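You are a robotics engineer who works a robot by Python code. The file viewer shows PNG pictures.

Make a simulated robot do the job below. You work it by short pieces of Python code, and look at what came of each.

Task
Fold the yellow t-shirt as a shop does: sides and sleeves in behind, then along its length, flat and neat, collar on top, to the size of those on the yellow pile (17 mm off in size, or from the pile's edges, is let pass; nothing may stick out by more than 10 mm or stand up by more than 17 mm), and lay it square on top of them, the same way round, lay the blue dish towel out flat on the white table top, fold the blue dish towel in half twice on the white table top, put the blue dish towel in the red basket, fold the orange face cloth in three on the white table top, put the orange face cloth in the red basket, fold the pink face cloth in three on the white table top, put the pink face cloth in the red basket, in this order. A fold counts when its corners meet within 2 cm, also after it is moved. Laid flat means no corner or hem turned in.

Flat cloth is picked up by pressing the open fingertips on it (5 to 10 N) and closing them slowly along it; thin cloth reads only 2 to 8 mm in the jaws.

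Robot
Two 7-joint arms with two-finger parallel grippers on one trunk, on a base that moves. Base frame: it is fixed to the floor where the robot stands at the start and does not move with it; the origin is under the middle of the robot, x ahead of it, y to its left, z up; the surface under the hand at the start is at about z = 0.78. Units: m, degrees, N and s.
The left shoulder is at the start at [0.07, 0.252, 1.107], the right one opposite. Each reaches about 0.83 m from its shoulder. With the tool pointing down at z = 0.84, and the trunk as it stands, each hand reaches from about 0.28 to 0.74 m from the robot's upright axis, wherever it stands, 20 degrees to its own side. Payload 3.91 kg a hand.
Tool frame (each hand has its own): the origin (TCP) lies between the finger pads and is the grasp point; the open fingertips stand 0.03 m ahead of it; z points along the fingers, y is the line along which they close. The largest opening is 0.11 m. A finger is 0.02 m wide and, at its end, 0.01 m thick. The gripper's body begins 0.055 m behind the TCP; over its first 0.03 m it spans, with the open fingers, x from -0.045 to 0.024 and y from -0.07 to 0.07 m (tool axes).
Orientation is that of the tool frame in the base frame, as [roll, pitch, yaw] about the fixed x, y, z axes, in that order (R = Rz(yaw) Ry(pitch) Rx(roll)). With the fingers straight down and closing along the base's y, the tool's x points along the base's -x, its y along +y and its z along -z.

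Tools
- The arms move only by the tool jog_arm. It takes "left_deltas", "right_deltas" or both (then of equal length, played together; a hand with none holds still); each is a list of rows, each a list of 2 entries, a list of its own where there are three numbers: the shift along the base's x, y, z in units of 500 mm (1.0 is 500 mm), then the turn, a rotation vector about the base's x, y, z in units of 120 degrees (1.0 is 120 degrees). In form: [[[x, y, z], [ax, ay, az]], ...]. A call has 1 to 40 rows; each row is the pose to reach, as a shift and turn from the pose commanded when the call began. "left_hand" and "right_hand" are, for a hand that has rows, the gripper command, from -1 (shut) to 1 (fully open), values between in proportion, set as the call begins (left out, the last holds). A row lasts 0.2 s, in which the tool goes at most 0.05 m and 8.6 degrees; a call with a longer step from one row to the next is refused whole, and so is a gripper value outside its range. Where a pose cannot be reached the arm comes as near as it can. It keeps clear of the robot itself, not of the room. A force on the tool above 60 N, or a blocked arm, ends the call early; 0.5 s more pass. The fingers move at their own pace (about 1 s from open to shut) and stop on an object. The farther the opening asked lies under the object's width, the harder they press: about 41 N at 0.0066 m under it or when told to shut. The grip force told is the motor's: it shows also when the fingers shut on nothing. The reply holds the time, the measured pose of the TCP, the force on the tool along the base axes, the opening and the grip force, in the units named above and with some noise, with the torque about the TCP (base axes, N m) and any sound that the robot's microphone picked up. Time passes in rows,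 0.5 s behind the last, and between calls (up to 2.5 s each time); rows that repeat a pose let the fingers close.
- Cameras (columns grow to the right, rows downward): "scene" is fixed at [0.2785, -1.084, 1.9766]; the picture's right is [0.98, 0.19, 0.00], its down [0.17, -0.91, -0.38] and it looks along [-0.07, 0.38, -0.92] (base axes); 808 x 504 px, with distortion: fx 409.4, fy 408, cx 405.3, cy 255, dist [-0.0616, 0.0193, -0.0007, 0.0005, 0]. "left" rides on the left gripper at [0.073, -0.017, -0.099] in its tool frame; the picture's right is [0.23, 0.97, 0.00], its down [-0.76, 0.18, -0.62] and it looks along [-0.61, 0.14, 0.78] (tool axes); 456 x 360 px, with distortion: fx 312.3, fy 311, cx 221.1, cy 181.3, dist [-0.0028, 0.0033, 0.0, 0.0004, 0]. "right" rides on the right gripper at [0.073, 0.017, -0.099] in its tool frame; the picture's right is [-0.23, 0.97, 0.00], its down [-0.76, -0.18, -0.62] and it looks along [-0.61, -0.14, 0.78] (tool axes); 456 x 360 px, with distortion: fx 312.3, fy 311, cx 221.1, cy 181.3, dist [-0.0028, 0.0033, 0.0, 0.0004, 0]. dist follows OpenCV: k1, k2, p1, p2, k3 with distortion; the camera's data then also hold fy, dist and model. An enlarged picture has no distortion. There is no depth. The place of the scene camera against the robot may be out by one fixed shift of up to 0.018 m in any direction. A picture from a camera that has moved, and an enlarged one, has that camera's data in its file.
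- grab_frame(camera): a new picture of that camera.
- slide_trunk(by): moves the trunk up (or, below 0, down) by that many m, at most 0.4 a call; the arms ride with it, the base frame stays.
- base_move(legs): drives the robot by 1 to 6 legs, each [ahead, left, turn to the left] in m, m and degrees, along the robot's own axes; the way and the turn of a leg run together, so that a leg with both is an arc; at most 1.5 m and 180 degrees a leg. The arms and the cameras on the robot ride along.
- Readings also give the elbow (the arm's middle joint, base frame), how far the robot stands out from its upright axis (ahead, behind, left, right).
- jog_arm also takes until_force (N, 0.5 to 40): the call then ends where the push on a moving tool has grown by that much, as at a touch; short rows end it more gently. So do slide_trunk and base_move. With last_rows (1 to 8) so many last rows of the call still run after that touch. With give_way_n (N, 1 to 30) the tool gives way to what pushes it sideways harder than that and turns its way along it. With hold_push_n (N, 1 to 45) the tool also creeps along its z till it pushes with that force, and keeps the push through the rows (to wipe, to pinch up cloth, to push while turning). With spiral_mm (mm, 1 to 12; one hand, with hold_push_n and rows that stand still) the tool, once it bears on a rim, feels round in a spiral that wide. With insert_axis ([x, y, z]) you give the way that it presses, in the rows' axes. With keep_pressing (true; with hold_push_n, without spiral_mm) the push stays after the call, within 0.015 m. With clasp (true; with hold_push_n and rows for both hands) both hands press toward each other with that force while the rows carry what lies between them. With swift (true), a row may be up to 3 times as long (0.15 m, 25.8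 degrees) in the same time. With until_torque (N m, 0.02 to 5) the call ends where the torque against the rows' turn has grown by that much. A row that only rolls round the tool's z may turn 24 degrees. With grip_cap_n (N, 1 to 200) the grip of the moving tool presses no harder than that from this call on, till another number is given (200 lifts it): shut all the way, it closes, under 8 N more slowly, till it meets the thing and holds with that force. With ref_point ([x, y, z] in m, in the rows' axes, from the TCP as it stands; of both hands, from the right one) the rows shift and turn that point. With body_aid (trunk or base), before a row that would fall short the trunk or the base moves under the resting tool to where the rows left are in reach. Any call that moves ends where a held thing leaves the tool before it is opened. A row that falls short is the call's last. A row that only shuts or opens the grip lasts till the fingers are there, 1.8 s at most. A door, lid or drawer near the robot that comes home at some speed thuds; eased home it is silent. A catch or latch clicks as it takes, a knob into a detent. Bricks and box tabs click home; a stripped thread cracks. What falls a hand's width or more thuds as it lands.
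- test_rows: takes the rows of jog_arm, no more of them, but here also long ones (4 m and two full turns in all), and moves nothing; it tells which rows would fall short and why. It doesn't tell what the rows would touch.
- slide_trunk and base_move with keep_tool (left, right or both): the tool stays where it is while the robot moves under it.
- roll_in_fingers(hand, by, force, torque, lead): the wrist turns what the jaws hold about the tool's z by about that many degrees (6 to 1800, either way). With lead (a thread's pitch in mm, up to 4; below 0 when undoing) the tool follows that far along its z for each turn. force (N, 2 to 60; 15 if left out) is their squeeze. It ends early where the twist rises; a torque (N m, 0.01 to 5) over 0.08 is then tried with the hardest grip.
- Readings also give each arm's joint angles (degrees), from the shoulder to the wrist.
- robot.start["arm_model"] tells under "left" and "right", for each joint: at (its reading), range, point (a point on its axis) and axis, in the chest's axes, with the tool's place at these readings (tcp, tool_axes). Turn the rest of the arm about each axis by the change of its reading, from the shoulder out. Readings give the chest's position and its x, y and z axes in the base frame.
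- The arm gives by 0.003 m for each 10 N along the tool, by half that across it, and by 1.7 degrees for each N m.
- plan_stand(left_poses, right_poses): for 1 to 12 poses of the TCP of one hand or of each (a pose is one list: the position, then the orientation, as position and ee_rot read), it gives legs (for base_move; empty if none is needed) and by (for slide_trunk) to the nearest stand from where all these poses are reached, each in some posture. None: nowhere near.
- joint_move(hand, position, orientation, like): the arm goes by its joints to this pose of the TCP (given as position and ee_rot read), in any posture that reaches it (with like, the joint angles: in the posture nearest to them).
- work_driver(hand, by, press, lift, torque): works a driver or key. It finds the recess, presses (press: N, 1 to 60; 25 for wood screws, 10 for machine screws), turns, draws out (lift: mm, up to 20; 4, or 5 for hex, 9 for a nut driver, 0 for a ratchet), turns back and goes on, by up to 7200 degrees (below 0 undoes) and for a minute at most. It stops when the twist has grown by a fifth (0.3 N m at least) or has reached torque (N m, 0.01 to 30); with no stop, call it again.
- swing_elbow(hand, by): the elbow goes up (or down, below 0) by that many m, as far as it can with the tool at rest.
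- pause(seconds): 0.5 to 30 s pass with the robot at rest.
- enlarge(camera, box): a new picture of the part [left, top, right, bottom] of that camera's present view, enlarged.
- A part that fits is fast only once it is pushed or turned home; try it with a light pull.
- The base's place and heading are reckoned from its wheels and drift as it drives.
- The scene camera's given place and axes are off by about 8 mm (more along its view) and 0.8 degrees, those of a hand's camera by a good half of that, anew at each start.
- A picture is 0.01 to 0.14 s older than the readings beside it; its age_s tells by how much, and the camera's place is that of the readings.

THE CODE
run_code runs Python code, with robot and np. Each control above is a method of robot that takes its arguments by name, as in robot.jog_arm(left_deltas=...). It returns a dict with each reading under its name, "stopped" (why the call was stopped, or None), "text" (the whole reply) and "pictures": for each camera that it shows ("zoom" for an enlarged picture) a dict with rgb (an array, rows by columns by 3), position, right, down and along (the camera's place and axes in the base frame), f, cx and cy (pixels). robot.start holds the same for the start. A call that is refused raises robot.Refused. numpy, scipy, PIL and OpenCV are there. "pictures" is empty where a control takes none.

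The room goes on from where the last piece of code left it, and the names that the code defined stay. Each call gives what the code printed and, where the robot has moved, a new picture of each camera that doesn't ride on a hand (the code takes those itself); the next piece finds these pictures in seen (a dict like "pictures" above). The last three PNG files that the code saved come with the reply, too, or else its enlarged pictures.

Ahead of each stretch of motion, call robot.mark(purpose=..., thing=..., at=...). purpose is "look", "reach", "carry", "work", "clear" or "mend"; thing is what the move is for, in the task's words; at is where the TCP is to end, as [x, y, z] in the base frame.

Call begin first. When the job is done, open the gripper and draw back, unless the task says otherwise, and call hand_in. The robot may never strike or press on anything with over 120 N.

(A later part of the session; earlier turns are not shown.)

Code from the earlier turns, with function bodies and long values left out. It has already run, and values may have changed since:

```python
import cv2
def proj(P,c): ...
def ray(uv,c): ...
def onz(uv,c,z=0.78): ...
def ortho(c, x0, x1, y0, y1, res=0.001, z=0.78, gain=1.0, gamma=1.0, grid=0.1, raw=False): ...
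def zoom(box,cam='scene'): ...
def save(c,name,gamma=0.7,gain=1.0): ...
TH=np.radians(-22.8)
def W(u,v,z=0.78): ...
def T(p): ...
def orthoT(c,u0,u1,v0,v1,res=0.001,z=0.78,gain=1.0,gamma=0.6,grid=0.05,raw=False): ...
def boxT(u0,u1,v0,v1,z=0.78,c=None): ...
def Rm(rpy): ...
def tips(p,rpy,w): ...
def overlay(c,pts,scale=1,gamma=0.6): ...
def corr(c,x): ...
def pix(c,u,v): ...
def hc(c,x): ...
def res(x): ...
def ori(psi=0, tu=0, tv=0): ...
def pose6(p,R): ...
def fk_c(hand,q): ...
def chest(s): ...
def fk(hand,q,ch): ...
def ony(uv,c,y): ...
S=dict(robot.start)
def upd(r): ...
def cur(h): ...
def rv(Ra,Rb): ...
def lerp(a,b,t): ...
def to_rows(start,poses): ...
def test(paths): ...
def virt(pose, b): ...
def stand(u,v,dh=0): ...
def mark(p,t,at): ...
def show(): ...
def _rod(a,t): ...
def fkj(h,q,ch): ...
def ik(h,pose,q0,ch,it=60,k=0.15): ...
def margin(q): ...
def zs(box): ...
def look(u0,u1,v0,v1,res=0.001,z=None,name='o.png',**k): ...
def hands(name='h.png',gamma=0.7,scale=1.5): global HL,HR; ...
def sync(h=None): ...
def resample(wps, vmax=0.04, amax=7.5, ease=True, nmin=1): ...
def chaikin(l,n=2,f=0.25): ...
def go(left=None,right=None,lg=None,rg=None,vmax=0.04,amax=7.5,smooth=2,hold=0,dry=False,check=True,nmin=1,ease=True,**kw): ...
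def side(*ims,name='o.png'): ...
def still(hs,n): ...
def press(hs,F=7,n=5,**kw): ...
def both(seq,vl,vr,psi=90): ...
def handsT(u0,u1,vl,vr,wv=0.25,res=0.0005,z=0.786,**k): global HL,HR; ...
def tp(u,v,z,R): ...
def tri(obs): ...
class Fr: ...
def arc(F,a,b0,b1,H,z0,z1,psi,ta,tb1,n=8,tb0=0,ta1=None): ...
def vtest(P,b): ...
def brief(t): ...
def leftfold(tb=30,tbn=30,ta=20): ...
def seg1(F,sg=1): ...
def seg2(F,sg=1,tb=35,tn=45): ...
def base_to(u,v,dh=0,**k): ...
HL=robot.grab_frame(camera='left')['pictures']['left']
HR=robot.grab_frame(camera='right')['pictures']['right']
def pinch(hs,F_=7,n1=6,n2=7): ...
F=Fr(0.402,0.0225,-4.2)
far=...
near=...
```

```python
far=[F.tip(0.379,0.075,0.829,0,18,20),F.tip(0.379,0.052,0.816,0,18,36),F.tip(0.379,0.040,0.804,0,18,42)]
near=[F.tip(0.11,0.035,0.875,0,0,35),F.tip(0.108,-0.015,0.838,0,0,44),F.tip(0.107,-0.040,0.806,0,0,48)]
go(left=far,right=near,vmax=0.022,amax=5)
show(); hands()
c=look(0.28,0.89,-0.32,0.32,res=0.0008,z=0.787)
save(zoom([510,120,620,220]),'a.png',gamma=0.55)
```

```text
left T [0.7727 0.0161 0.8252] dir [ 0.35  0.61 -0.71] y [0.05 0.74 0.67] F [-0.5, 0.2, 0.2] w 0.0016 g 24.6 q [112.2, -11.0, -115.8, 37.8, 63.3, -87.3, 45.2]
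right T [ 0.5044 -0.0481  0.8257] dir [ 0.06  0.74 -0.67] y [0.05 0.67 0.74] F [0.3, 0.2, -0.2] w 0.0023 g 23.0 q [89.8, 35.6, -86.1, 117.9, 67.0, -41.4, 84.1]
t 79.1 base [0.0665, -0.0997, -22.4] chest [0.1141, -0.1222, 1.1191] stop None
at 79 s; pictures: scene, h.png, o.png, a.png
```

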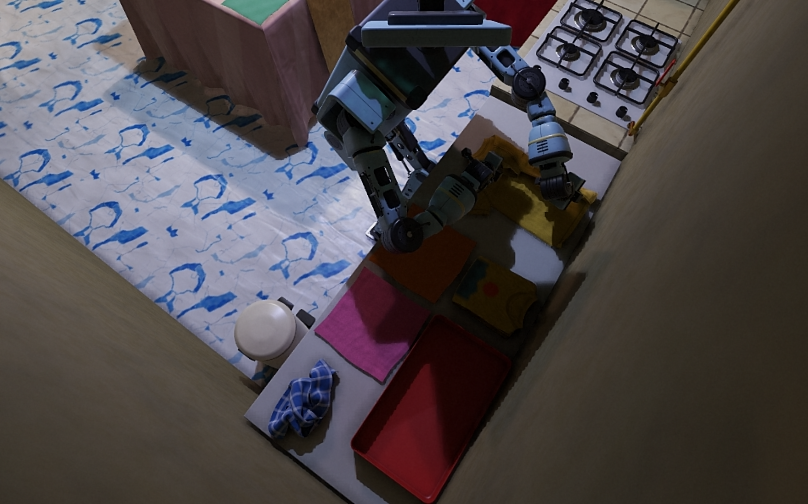

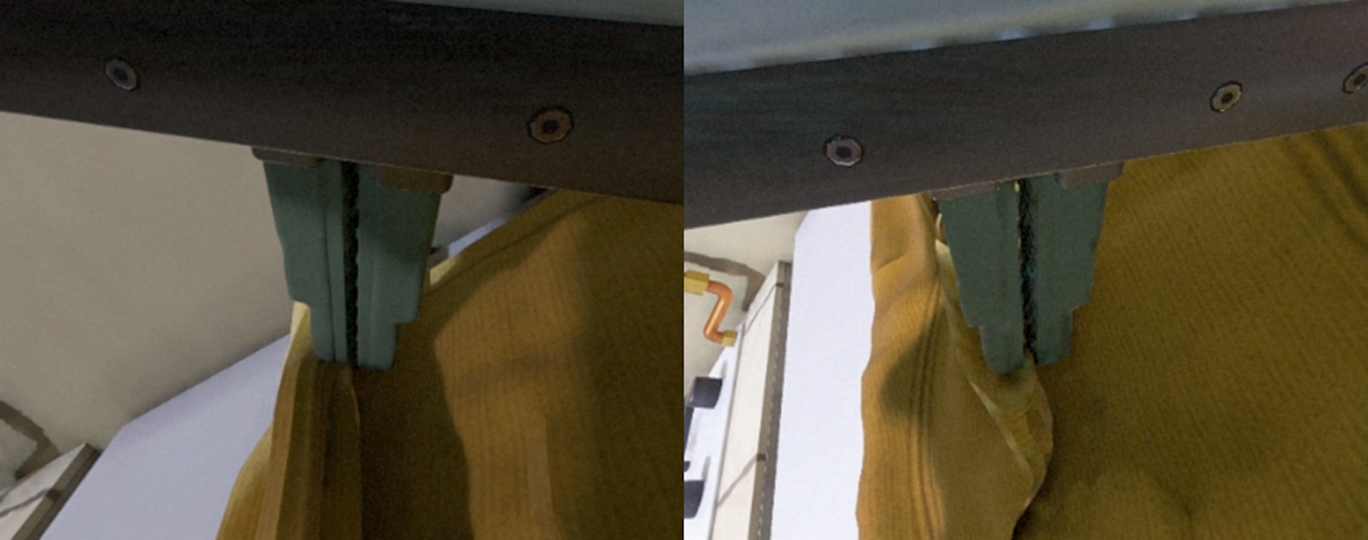

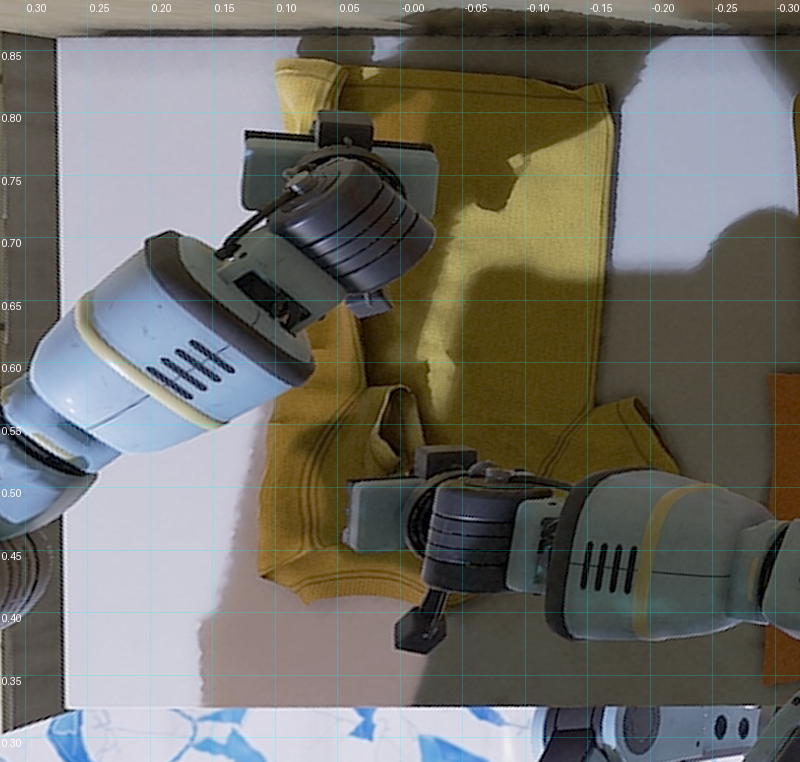

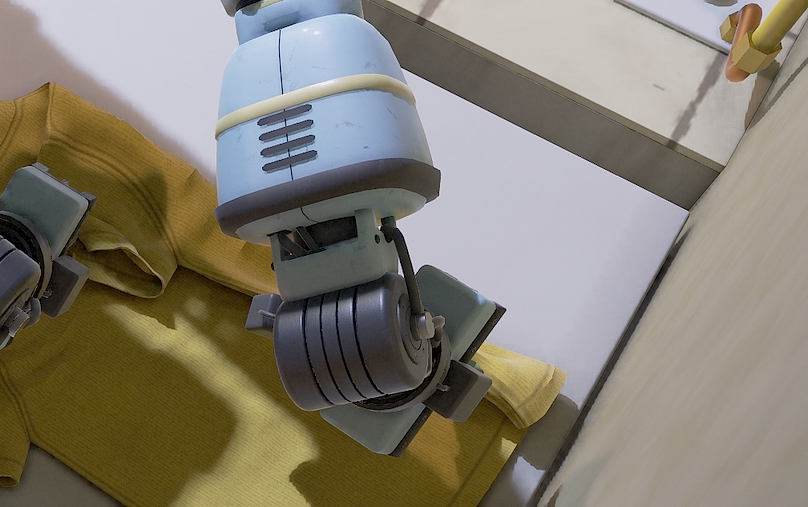

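```python
mark('clear','yellow t-shirt',F.tip(0.30,0.05,0.90,0,10,10)[0])
go(left=[F.tip(0.379,0.038,0.804,0,18,42)],right=[F.tip(0.107,-0.036,0.805,0,0,48)],lg=0.02,rg=0.02,hold=2)
go(left=[F.tip(0.375,0.012,0.83,0,18,40),F.tip(0.33,0.06,0.90,0,12,15),F.tip(0.20,0.12,0.93,0,0,0)],
   right=[F.tip(0.107,-0.07,0.835,0,0,46),F.tip(0.15,-0.18,0.90,0,8,20),F.tip(0.30,-0.27,0.89,0,15,0)],lg=0.028,rg=0.028)
show(); hands()
c=look(0.34,0.88,-0.26,0.2,res=0.0006,z=0.787)
save(zoom([480,120,610,230]),'a.png',gamma=0.55)
```

```text
left T [0.6104 0.1275 0.9592] dir [ 0.01 -0.   -1.  ] y [ 0.07  1.   -0.  ] F [-0.1, 0.1, 0.2] w 0.0277 g 0.0 q [124.4, 41.5, -91.8, 102.8, 94.5, -90.8, 56.9]
right T [ 0.6738 -0.2683  0.9189] dir [ 0.25 -0.02 -0.97] y [ 0.07  1.   -0.  ] F [-0.3, -0.2, -0.4] w 0.0285 g 0.0 q [116.7, 40.6, -89.5, 99.6, 75.2, -83.0, 64.2]
t 82.4 base [0.0664, -0.0998, -22.4] chest [0.1131, -0.1219, 1.1246] stop None
at 82 s; pictures: scene, h.png, o.png, a.png
```

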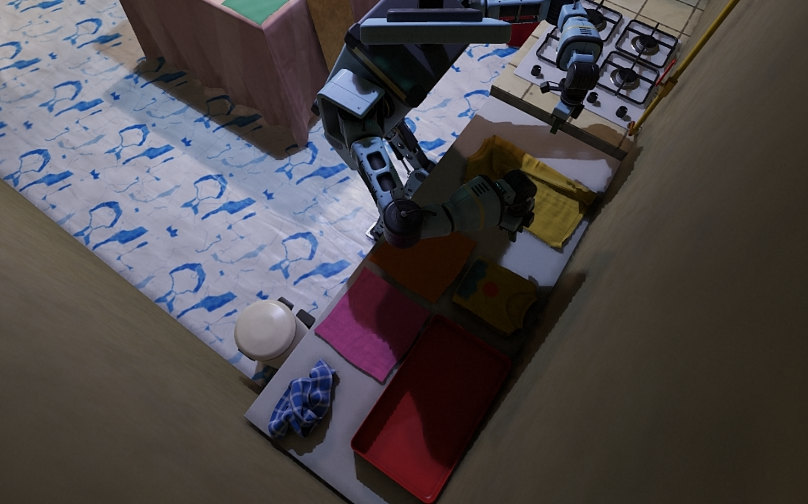

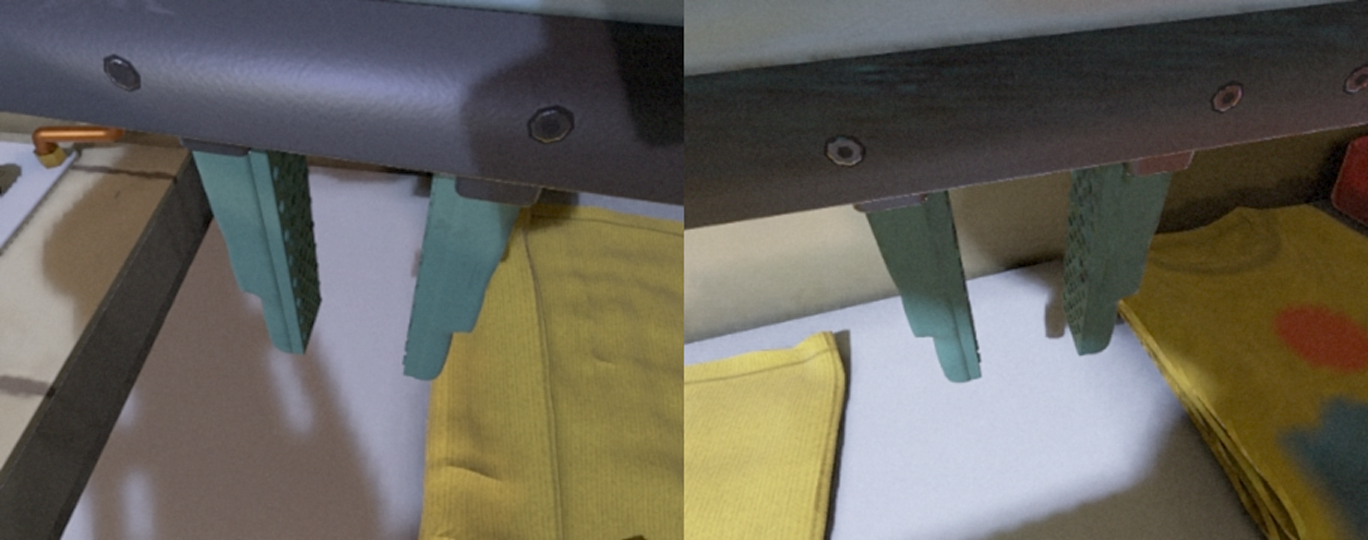

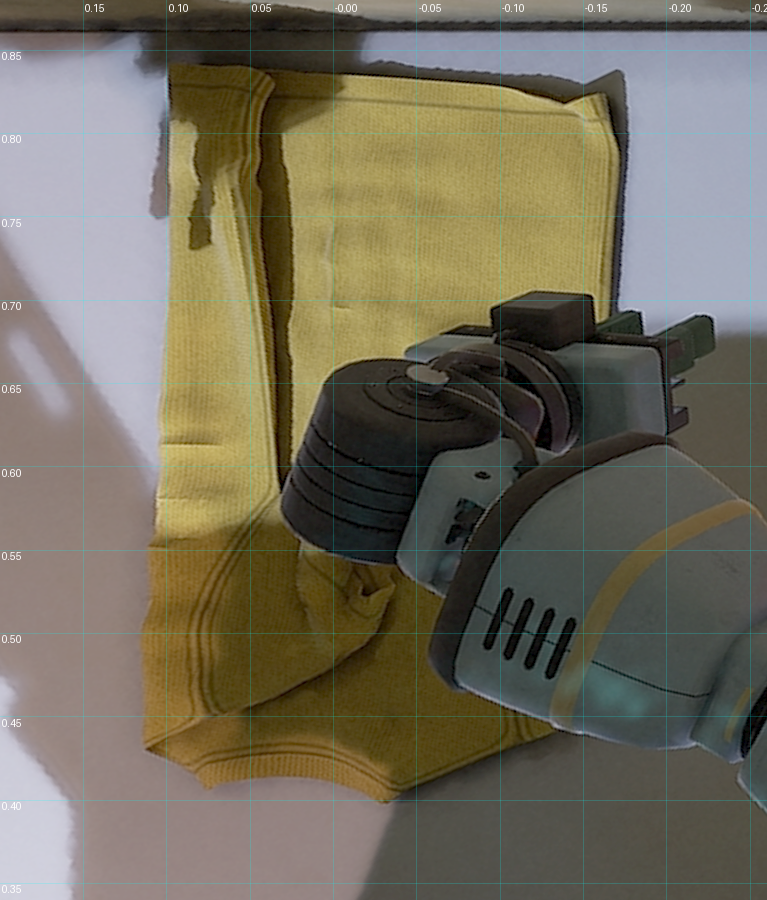

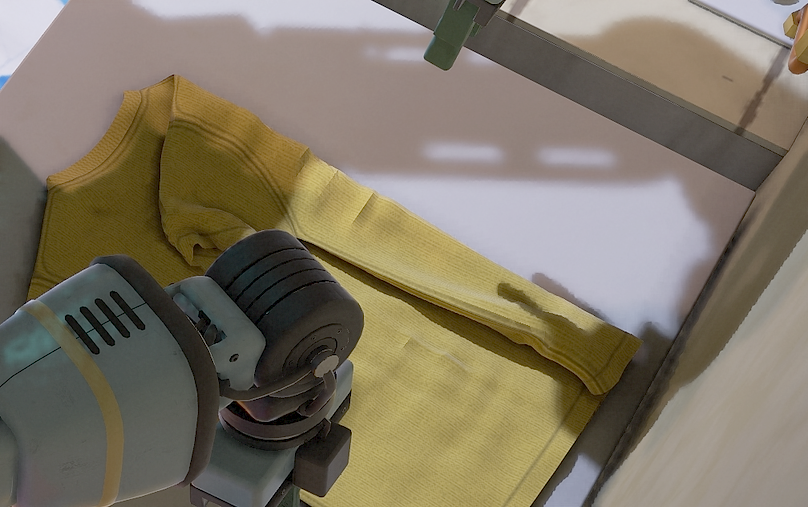

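```python
mark('mend','yellow t-shirt',F.tip(0.11,0.0,0.80)[0])
go(left=[F.tip(0.09,0.045,0.85,0,0,0)],lg=0.0)
show()
HL=robot.grab_frame(camera='left')['pictures']['left']
zl=zoom([0,0,300,240],'left'); save(zl['rgb'][::-1,::-1],'a.png')
orthoT(HL,0.44,0.66,-0.12,0.14,res=0.0004,z=0.792,grid=0.02).save('ho.png')
```

```text
left T [0.4958 0.0602 0.8797] dir [ 0.01 -0.   -1.  ] y [ 0.07  1.   -0.  ] F [0.3, 0.2, 0.4] w 0.0 g 31.8 q [117.0, 37.5, -96.9, 124.4, 84.1, -84.2, 83.0]
right T [ 0.6739 -0.2684  0.919 ] dir [ 0.25 -0.02 -0.97] y [ 0.07  1.   -0.  ] F [0.0, 0.1, -0.1] w 0.0285 g 0.1 q [116.6, 40.6, -89.5, 99.7, 75.1, -83.0, 64.3]
t 83.9 base [0.0665, -0.0997, -22.4] chest [0.1131, -0.1219, 1.1246] stop None
at 84 s; pictures: scene, a.png, ho.png
```

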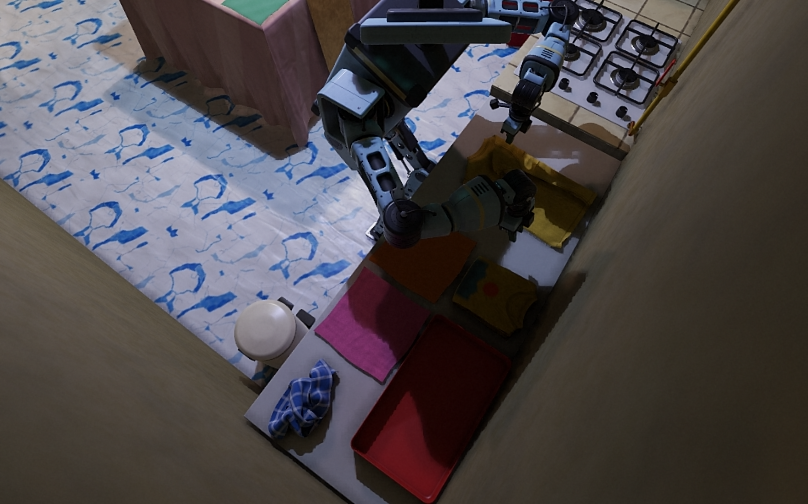

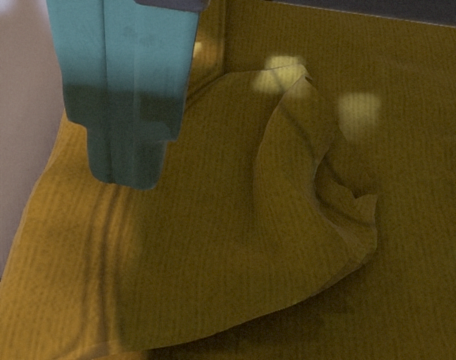

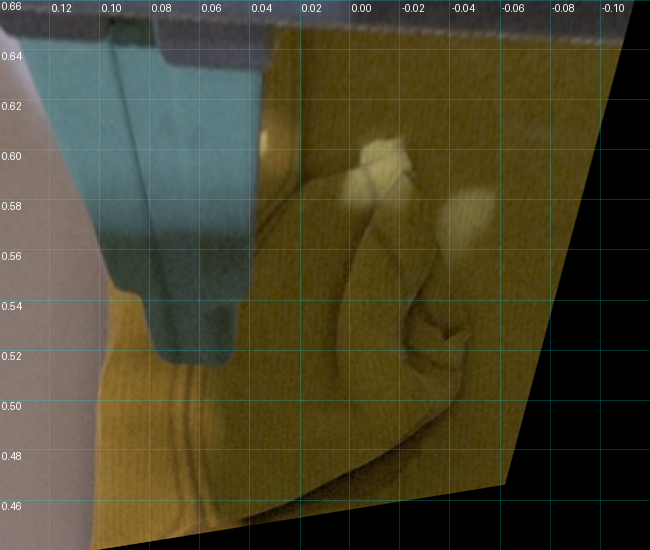

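```python
mark('mend','yellow t-shirt',W(0.505,-0.07,0.82))
go(left=[tp(0.53,0.035,0.815,F.R()),tp(0.532,0.025,0.793,F.R()),tp(0.522,-0.02,0.791,F.R()),tp(0.507,-0.072,0.790,F.R()),tp(0.49,-0.085,0.83,F.R())],vmax=0.015,smooth=1)
show()
HL=robot.grab_frame(camera='left')['pictures']['left']
save(cv2.resize(HL['rgb'][::-1,::-1],None,fx=2,fy=2,interpolation=cv2.INTER_CUBIC),'a.png')
c=look(0.34,0.88,-0.26,0.2,res=0.0006,z=0.787)
```

```text
left T [ 0.4903 -0.0848  0.8598] dir [-0. -0. -1.] y [ 0.07  1.   -0.  ] F [0.0, 0.3, 0.0] w 0.0 g 32.3 q [113.0, 11.6, -95.7, 108.2, 82.6, -85.3, 92.9]
right T [ 0.6739 -0.2684  0.919 ] dir [ 0.25 -0.02 -0.97] y [ 0.07  1.   -0.  ] F [-0.2, 0.1, 0.0] w 0.0285 g 0.0 q [116.7, 40.7, -89.4, 99.7, 75.1, -83.0, 64.3]
t 87.5 base [0.0665, -0.0997, -22.4] chest [0.1131, -0.1219, 1.1242] stop None
at 88 s; pictures: scene, a.png, o.png
```

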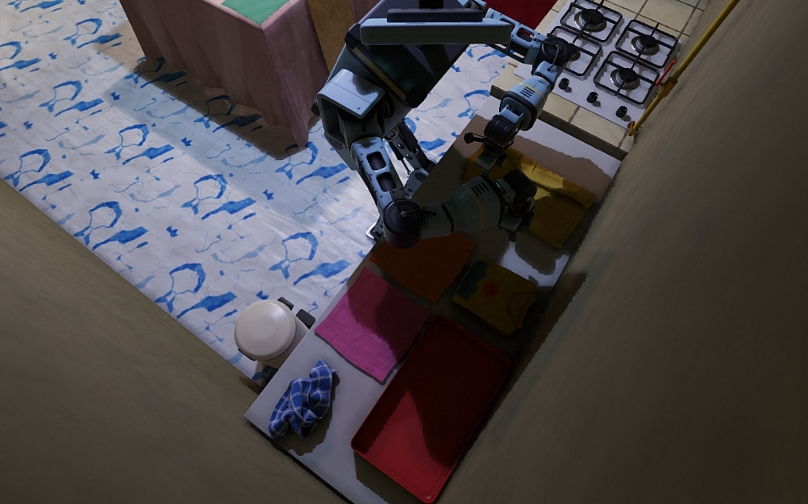

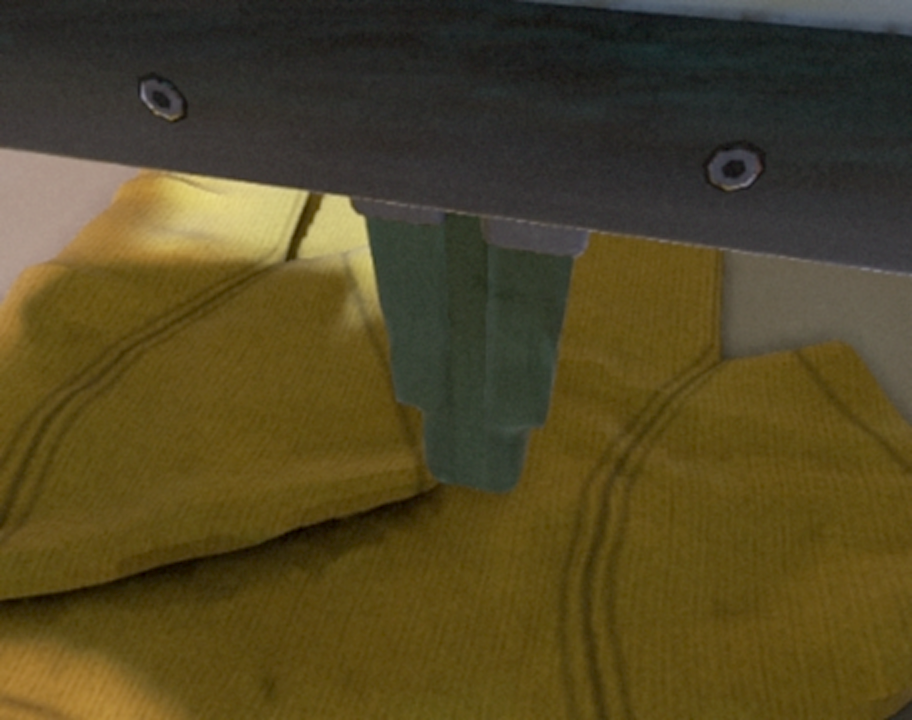

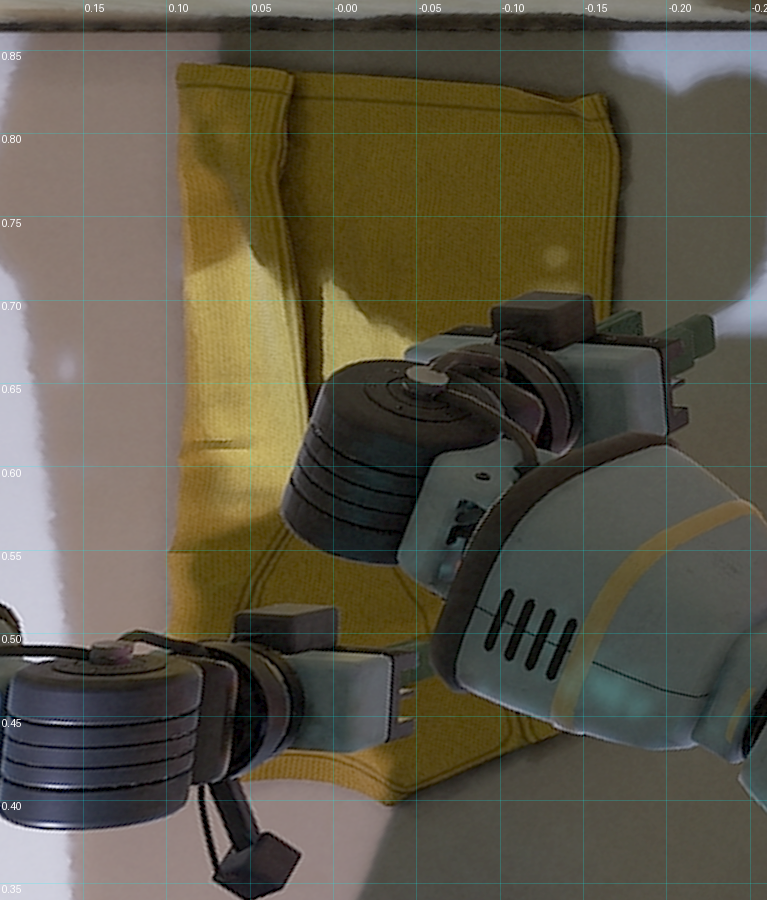

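```python
side(orthoT(HL,0.42,0.66,-0.24,0.14,res=0.0004,z=0.788,grid=0.02),name='ho.png')
HR=robot.grab_frame(camera='right')['pictures']['right']
save(zoom([510,140,610,215]),'a.png',gamma=0.55)
```

```text
at 88 s; pictures: ho.png, a.png
```

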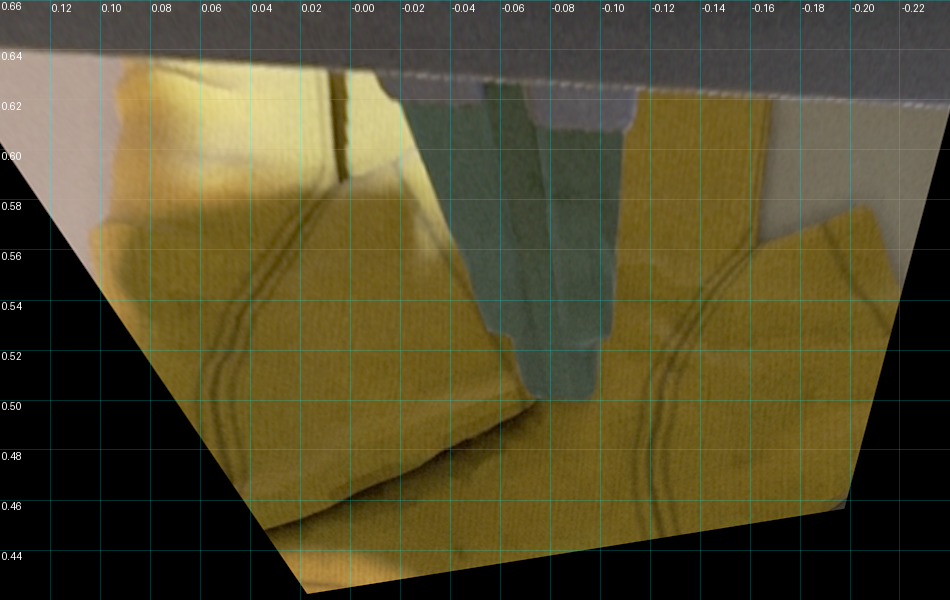

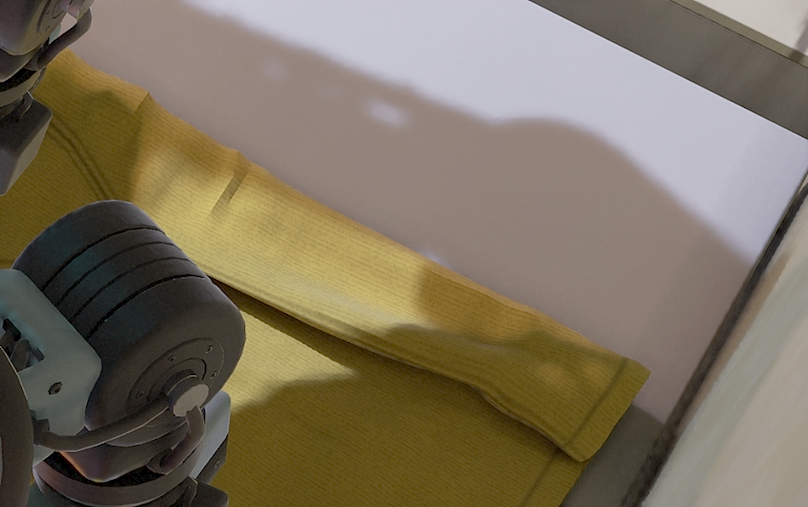

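```python
mark('reach','yellow t-shirt',W(0.49,-0.215,0.815))
go(right=[F.tip(0.36,-0.19,0.86,0,18),F.tip(0.372,-0.16,0.83,0,18)],left=[F.tip(0.095,-0.17,0.835,0,0),F.tip(0.09,-0.225,0.83,0,0)],lg=0.032,rg=0.03,vmax=0.03)
show(); hands()
side(orthoT(HL,0.42,0.62,-0.32,-0.10,res=0.0004,z=0.786,grid=0.02),orthoT(HR,0.68,0.88,-0.26,-0.04,res=0.0004,z=0.786,grid=0.02),name='ho.png')
```

```text
left T [ 0.476  -0.2091  0.8601] dir [-0.  0. -1.] y [0.07 1.   0.  ] F [0.1, 0.3, 0.1] w 0.032 g 0.1 q [111.2, -9.8, -94.5, 87.6, 83.0, -86.5, 93.6]
right T [ 0.7523 -0.1629  0.8584] dir [ 0.31 -0.02 -0.95] y [ 0.07  1.   -0.  ] F [-0.2, 0.2, -0.1] w 0.0285 g 0.1 q [111.4, 17.5, -92.0, 71.7, 68.8, -75.1, 62.0]
t 89.5 base [0.0665, -0.0997, -22.4] chest [0.1128, -0.1219, 1.1257] stop None
at 89 s; pictures: scene, h.png, ho.png
```

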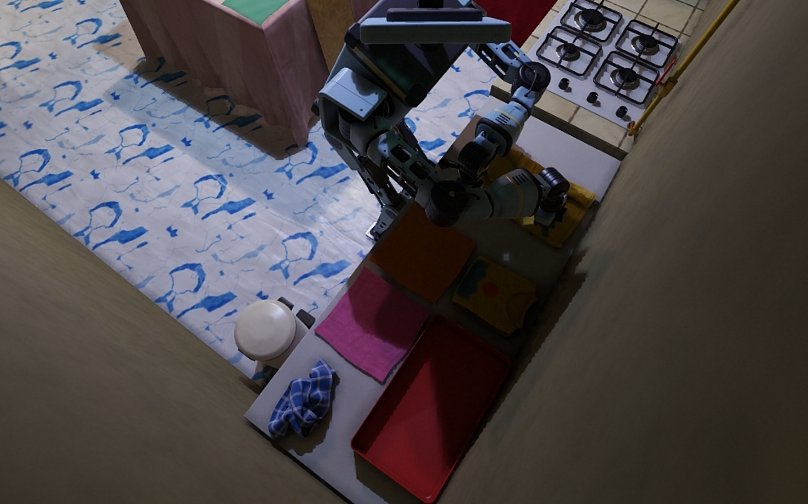

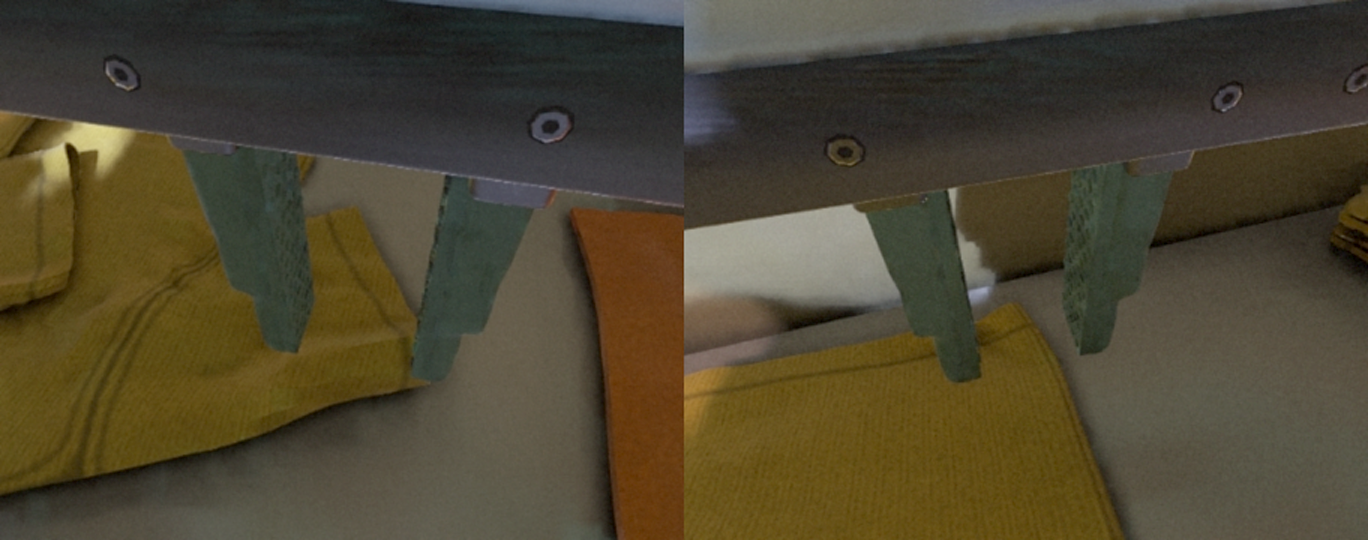

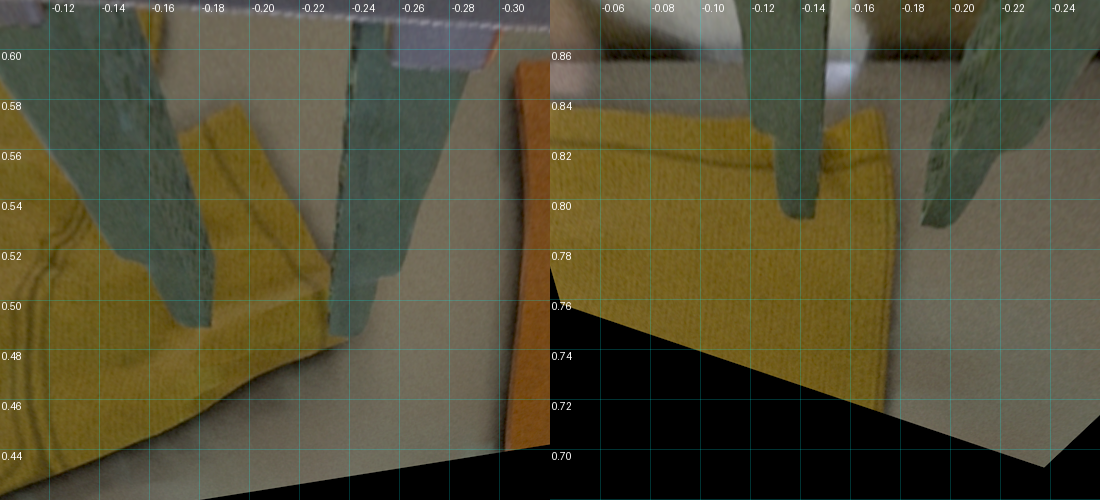

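```python
go(right=[tp(0.776,-0.168,0.796,F.R(0,18))],left=[tp(0.494,-0.227,0.793,F.R())],vmax=0.025)
pinch(('left','right'))
show(); hands()
```

```text
tips at {'left': 0.7845, 'right': 0.7875} {'left': [1.1, -0.1, 6.3], 'right': [-1.9, -0.6, 7.3]} widths {'left': 0.0031, 'right': 0.0023}
left T [ 0.4944 -0.2267  0.8146] dir [ 0.  0. -1.] y [0.07 1.   0.  ] F [1.1, 1.0, 7.5] w 0.0031 g 9.7 q [107.9, -13.7, -98.5, 77.7, 80.7, -82.3, 88.4]
right T [ 0.7708 -0.1666  0.8164] dir [ 0.31 -0.02 -0.95] y [0.07 1.   0.  ] F [1.0, 0.3, 6.2] w 0.0023 g 16.6 q [107.5, 14.5, -92.1, 63.0, 67.1, -70.4, 57.6]
t 95.2 base [0.0665, -0.0997, -22.4] chest [0.1125, -0.1211, 1.1243] stop None
at 95 s; pictures: scene, h.png
```

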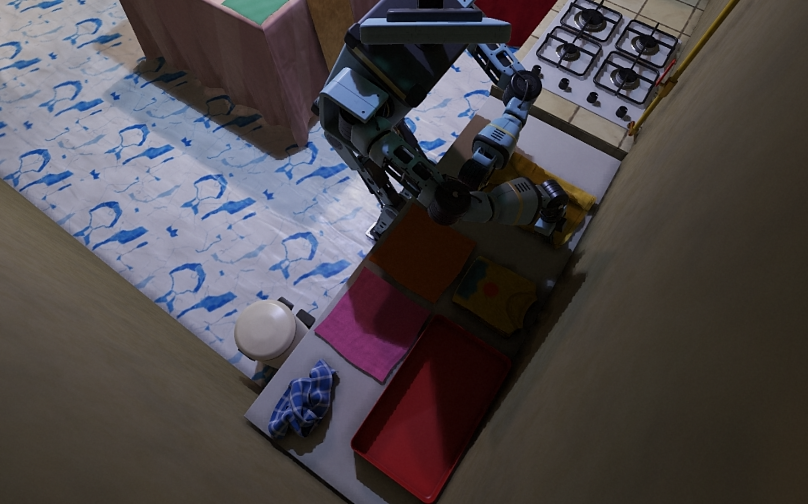

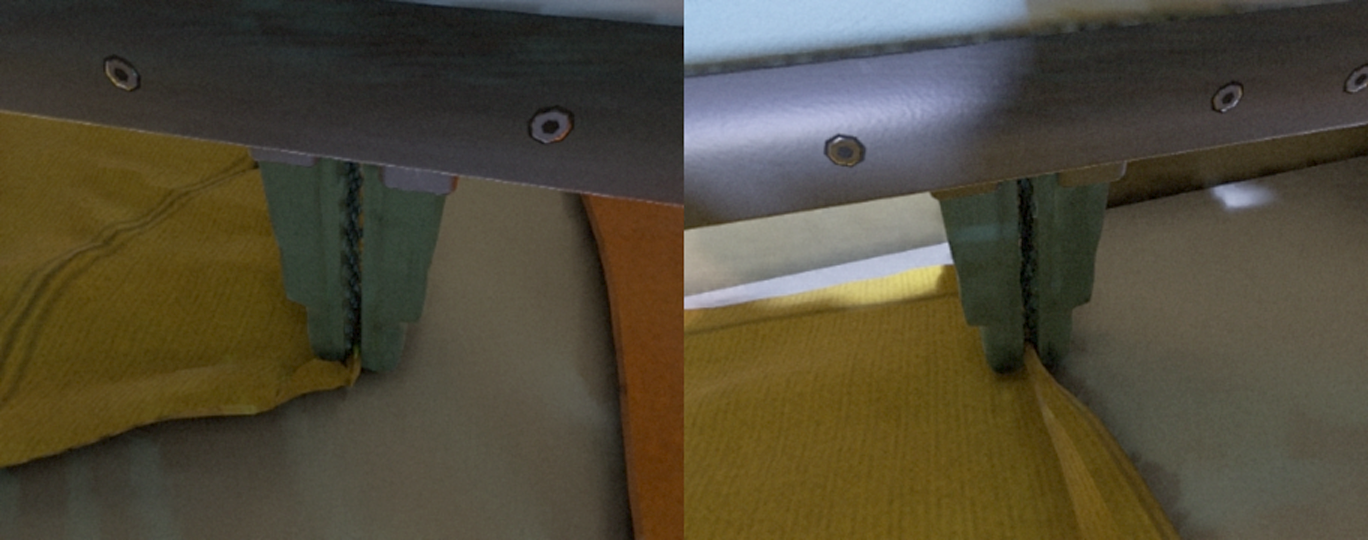

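```python
F=Fr(0.402,0.0105,-4.2)
tl_=T(cur('left')[0]+0.03*cur('left')[1][:,2]); tr_=T(cur('right')[0]+0.03*cur('right')[1][:,2])
al,bl=F.ab(*tl_[:2]); ar,br=F.ab(*tr_[:2]); print(al,bl,ar,br)
mark('work','yellow t-shirt',F.tip(al,0.041,0.81,0,0,-45)[0])
far=[F.tip(ar,br+0.001,0.797,0,18),F.tip(ar,-0.138,0.815,0,18),F.tip(ar,-0.12,0.835,0,18,-3),F.tip(ar,-0.095,0.843,0,18,-6)]
near=[F.tip(al,bl+0.001,0.797,0,0,-1),F.tip(al,-0.212,0.825,0,0,-9),F.tip(al,-0.165,0.875,0,0,-20),F.tip(al,-0.09,0.90,0,0,-28)]
go(right=far,left=near,vmax=0.022,lg=0,rg=0,grip_cap_n=25)
base_to(0.10,0.035,keep_tool='both')
show(); hands()
c=look(0.34,0.88,-0.26,0.2,res=0.0006,z=0.787)
```

```text
0.1096231945746404 -0.22972294644938893 0.39014873216746265 -0.14958558546383935
base at [0.102 0.03  0.   ] -22.5
left T [ 0.5062 -0.0742  0.9241] dir [-0.04 -0.47 -0.88] y [ 0.06  0.88 -0.47] F [0.0, 0.3, 0.2] w 0.0027 g 25.0 q [108.6, 11.5, -83.8, 105.1, 82.7, -68.2, 88.1]
right T [ 0.7755 -0.1115  0.8669] dir [ 0.3  -0.12 -0.95] y [ 0.08  0.99 -0.1 ] F [-0.5, 0.0, 0.2] w 0.0023 g 25.3 q [112.3, 18.6, -91.4, 66.5, 67.7, -78.6, 54.4]
t 100.7 base [0.1052, -0.0119, -22.5] chest [0.1524, -0.0293, 1.1248] stop None
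at 101 s; pictures: scene, h.png, o.png
```

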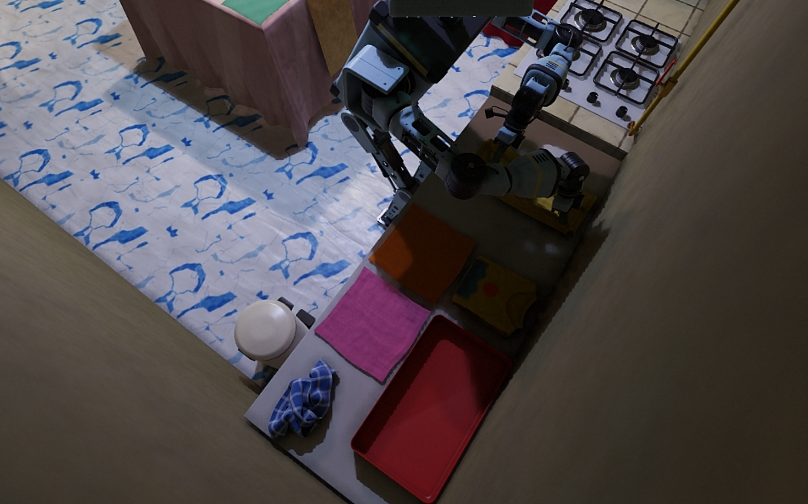

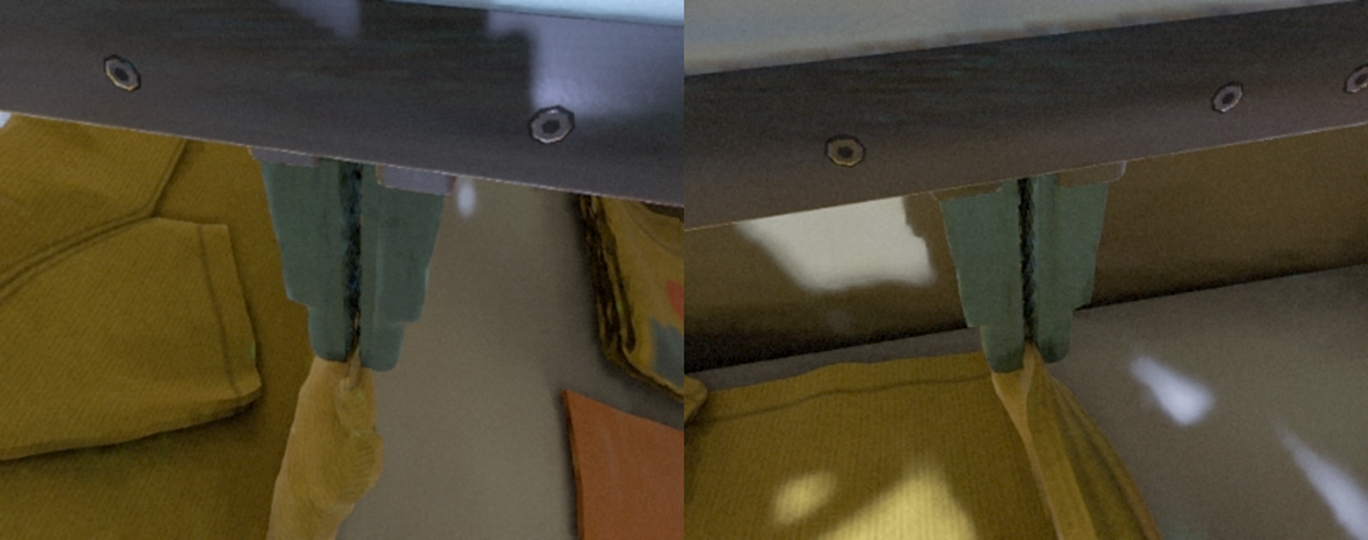

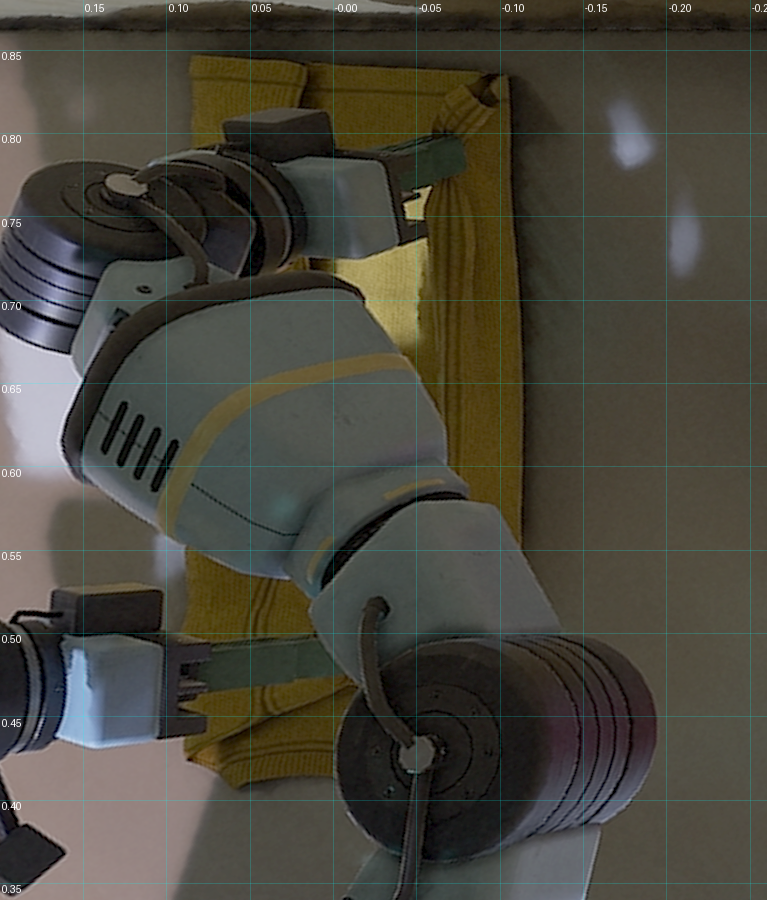

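```python
F=Fr(0.403,0.003,-2.0)
ar=0.385; al=0.108
far=[F.tip(ar,-0.068,0.838,0,18,-20),F.tip(ar,-0.04,0.822,0,18,-35),F.tip(ar,-0.026,0.806,0,18,-41)]
near=[F.tip(al,-0.03,0.885,0,0,-35),F.tip(al,0.015,0.848,0,0,-44),F.tip(al,0.040,0.814,0,0,-48)]
go(right=far,left=near,vmax=0.022,amax=5)
show(); hands()
c=look(0.34,0.88,-0.26,0.2,res=0.0006,z=0.787)
```

```text
Traceback (most recent call last):
  File "code44", line 6, in <module>
    go(right=far,left=near,vmax=0.022,amax=5)
    ~~^^^^^^^^^^^^^^^^^^^^^^^^^^^^^^^^^^^^^^^
  File "code13", line 37, in go
    if 'short' in t and 'would fall short' in t: raise Exception(t)
                                                 ^^^^^^^^^^^^^^^^^^
Exception: right hand would fall short: row 7, 8, 9 (row 7: the arm would meet the robot's body; short by 0.005 m and 1.0 degrees; the last pose is in reach with the trunk moved by -0.15 m; with body_aid the robot looks for a place from which the rows are in reach)
at 101 s; pictures: scene
```

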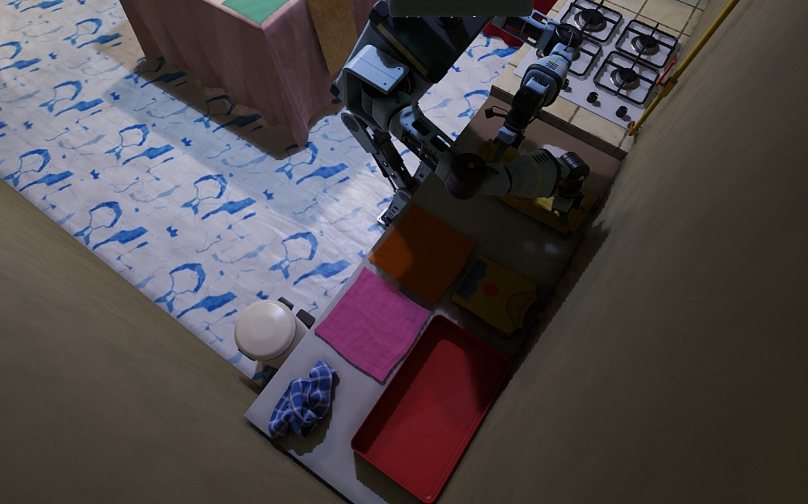

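```python
for tb,ta in((36,26),(33,24),(30,22),(26,20)):
    far=[F.tip(ar,-0.068,0.838,0,20,-tb*0.5),F.tip(ar,-0.04,0.822,0,ta,-tb*0.87),F.tip(ar,-0.026,0.806,0,ta,-tb)]
    if 'every row' in go(right=far,left=near,vmax=0.022,amax=5,dry=True): break
print(tb,ta)
go(right=far,left=near,vmax=0.022,amax=5)
show(); hands()
c=look(0.34,0.88,-0.26,0.2,res=0.0006,z=0.787)
```

```text
9 rows: every row is in reach
36 26
left T [0.5124 0.0619 0.8339] dir [-0.02 -0.74 -0.67] y [ 0.02  0.67 -0.74] F [0.1, 0.2, 0.5] w 0.0023 g 24.3 q [87.7, 42.4, -81.7, 116.3, 84.6, -43.9, 61.6]
right T [ 0.7742 -0.0202  0.8287] dir [ 0.42 -0.54 -0.73] y [ 0.03  0.81 -0.59] F [-0.4, -0.2, -0.2] w 0.0023 g 24.7 q [108.5, -10.7, -105.8, 39.5, 52.4, -86.8, 52.1]
t 103.1 base [0.1052, -0.0118, -22.5] chest [0.1524, -0.0291, 1.1252] stop None
at 104 s; pictures: scene, h.png, o.png
```

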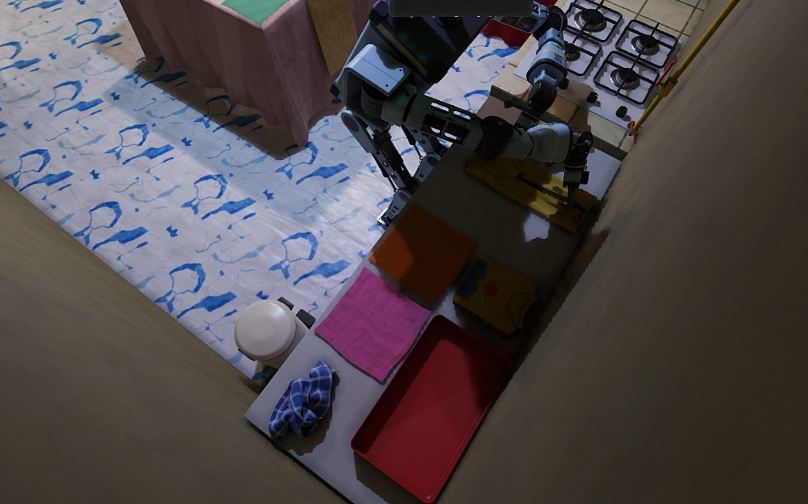

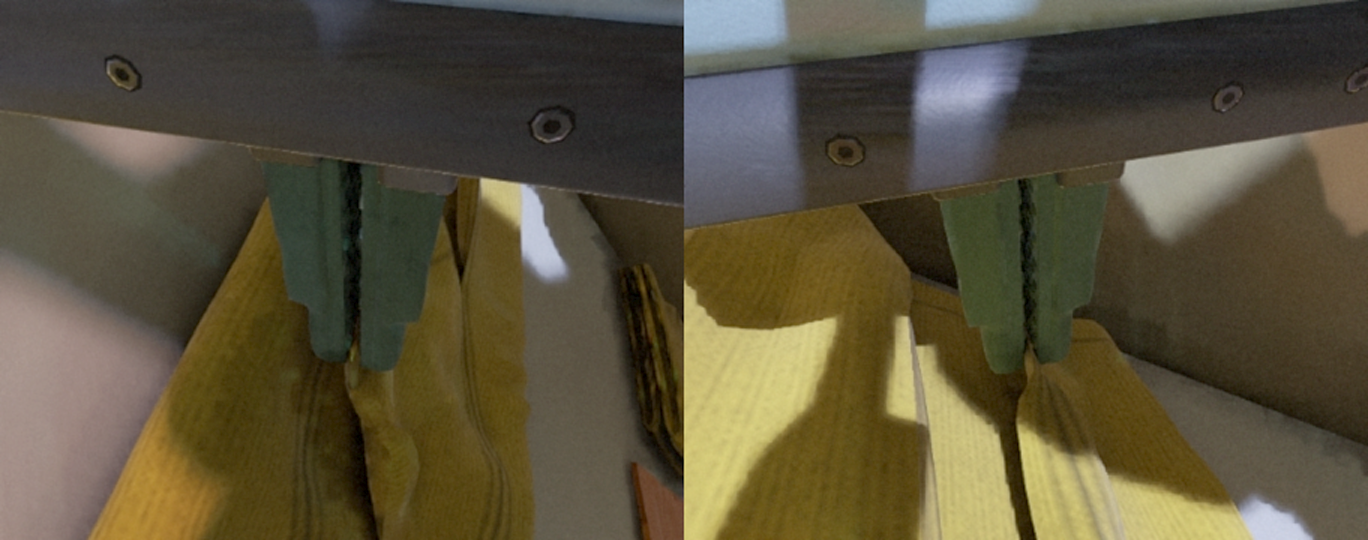

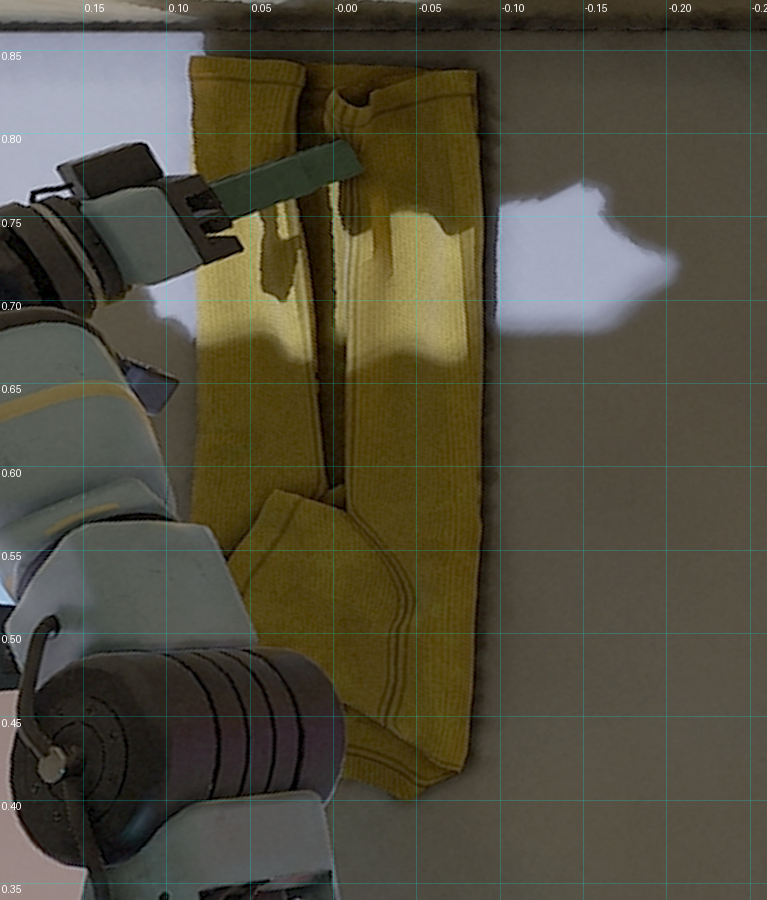

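```python
mark('clear','yellow t-shirt',F.tip(0.10,0.13,0.89)[0])
go(right=[F.tip(ar,-0.025,0.806,0,26,-36)],left=[F.tip(al,0.041,0.814,0,0,-48)],lg=0.022,rg=0.02,hold=2)
go(right=[F.tip(ar-0.01,-0.005,0.83,0,26,-34),F.tip(0.36,-0.08,0.89,0,18,-10),F.tip(0.30,-0.30,0.90,0,10,0)],
   left=[F.tip(al,0.075,0.84,0,0,-46),F.tip(0.08,0.13,0.88,0,0,-20),F.tip(0.05,0.13,0.88,0,0,0)],lg=0.06,rg=0.06)
show(); hands()
c=look(0.34,0.88,-0.2,0.2,res=0.0006,z=0.79)
save(zoom([460,125,610,240]),'a.png',gamma=0.55)
```

```text
left T [0.4572 0.1315 0.91  ] dir [-0. -0. -1.] y [ 0.03  1.   -0.  ] F [0.1, 0.4, 0.0] w 0.0597 g 0.0 q [114.4, 32.8, -88.9, 129.7, 86.6, -91.3, 94.7]
right T [ 0.6873 -0.3065  0.9295] dir [ 0.18 -0.   -0.98] y [0.03 1.   0.  ] F [-0.3, 0.3, 0.3] w 0.0605 g 0.1 q [114.3, 53.6, -83.6, 91.2, 81.2, -85.0, 39.4]
t 107.7 base [0.1053, -0.0118, -22.5] chest [0.1526, -0.0288, 1.1248] stop None
at 108 s; pictures: scene, h.png, o.png, a.png
```

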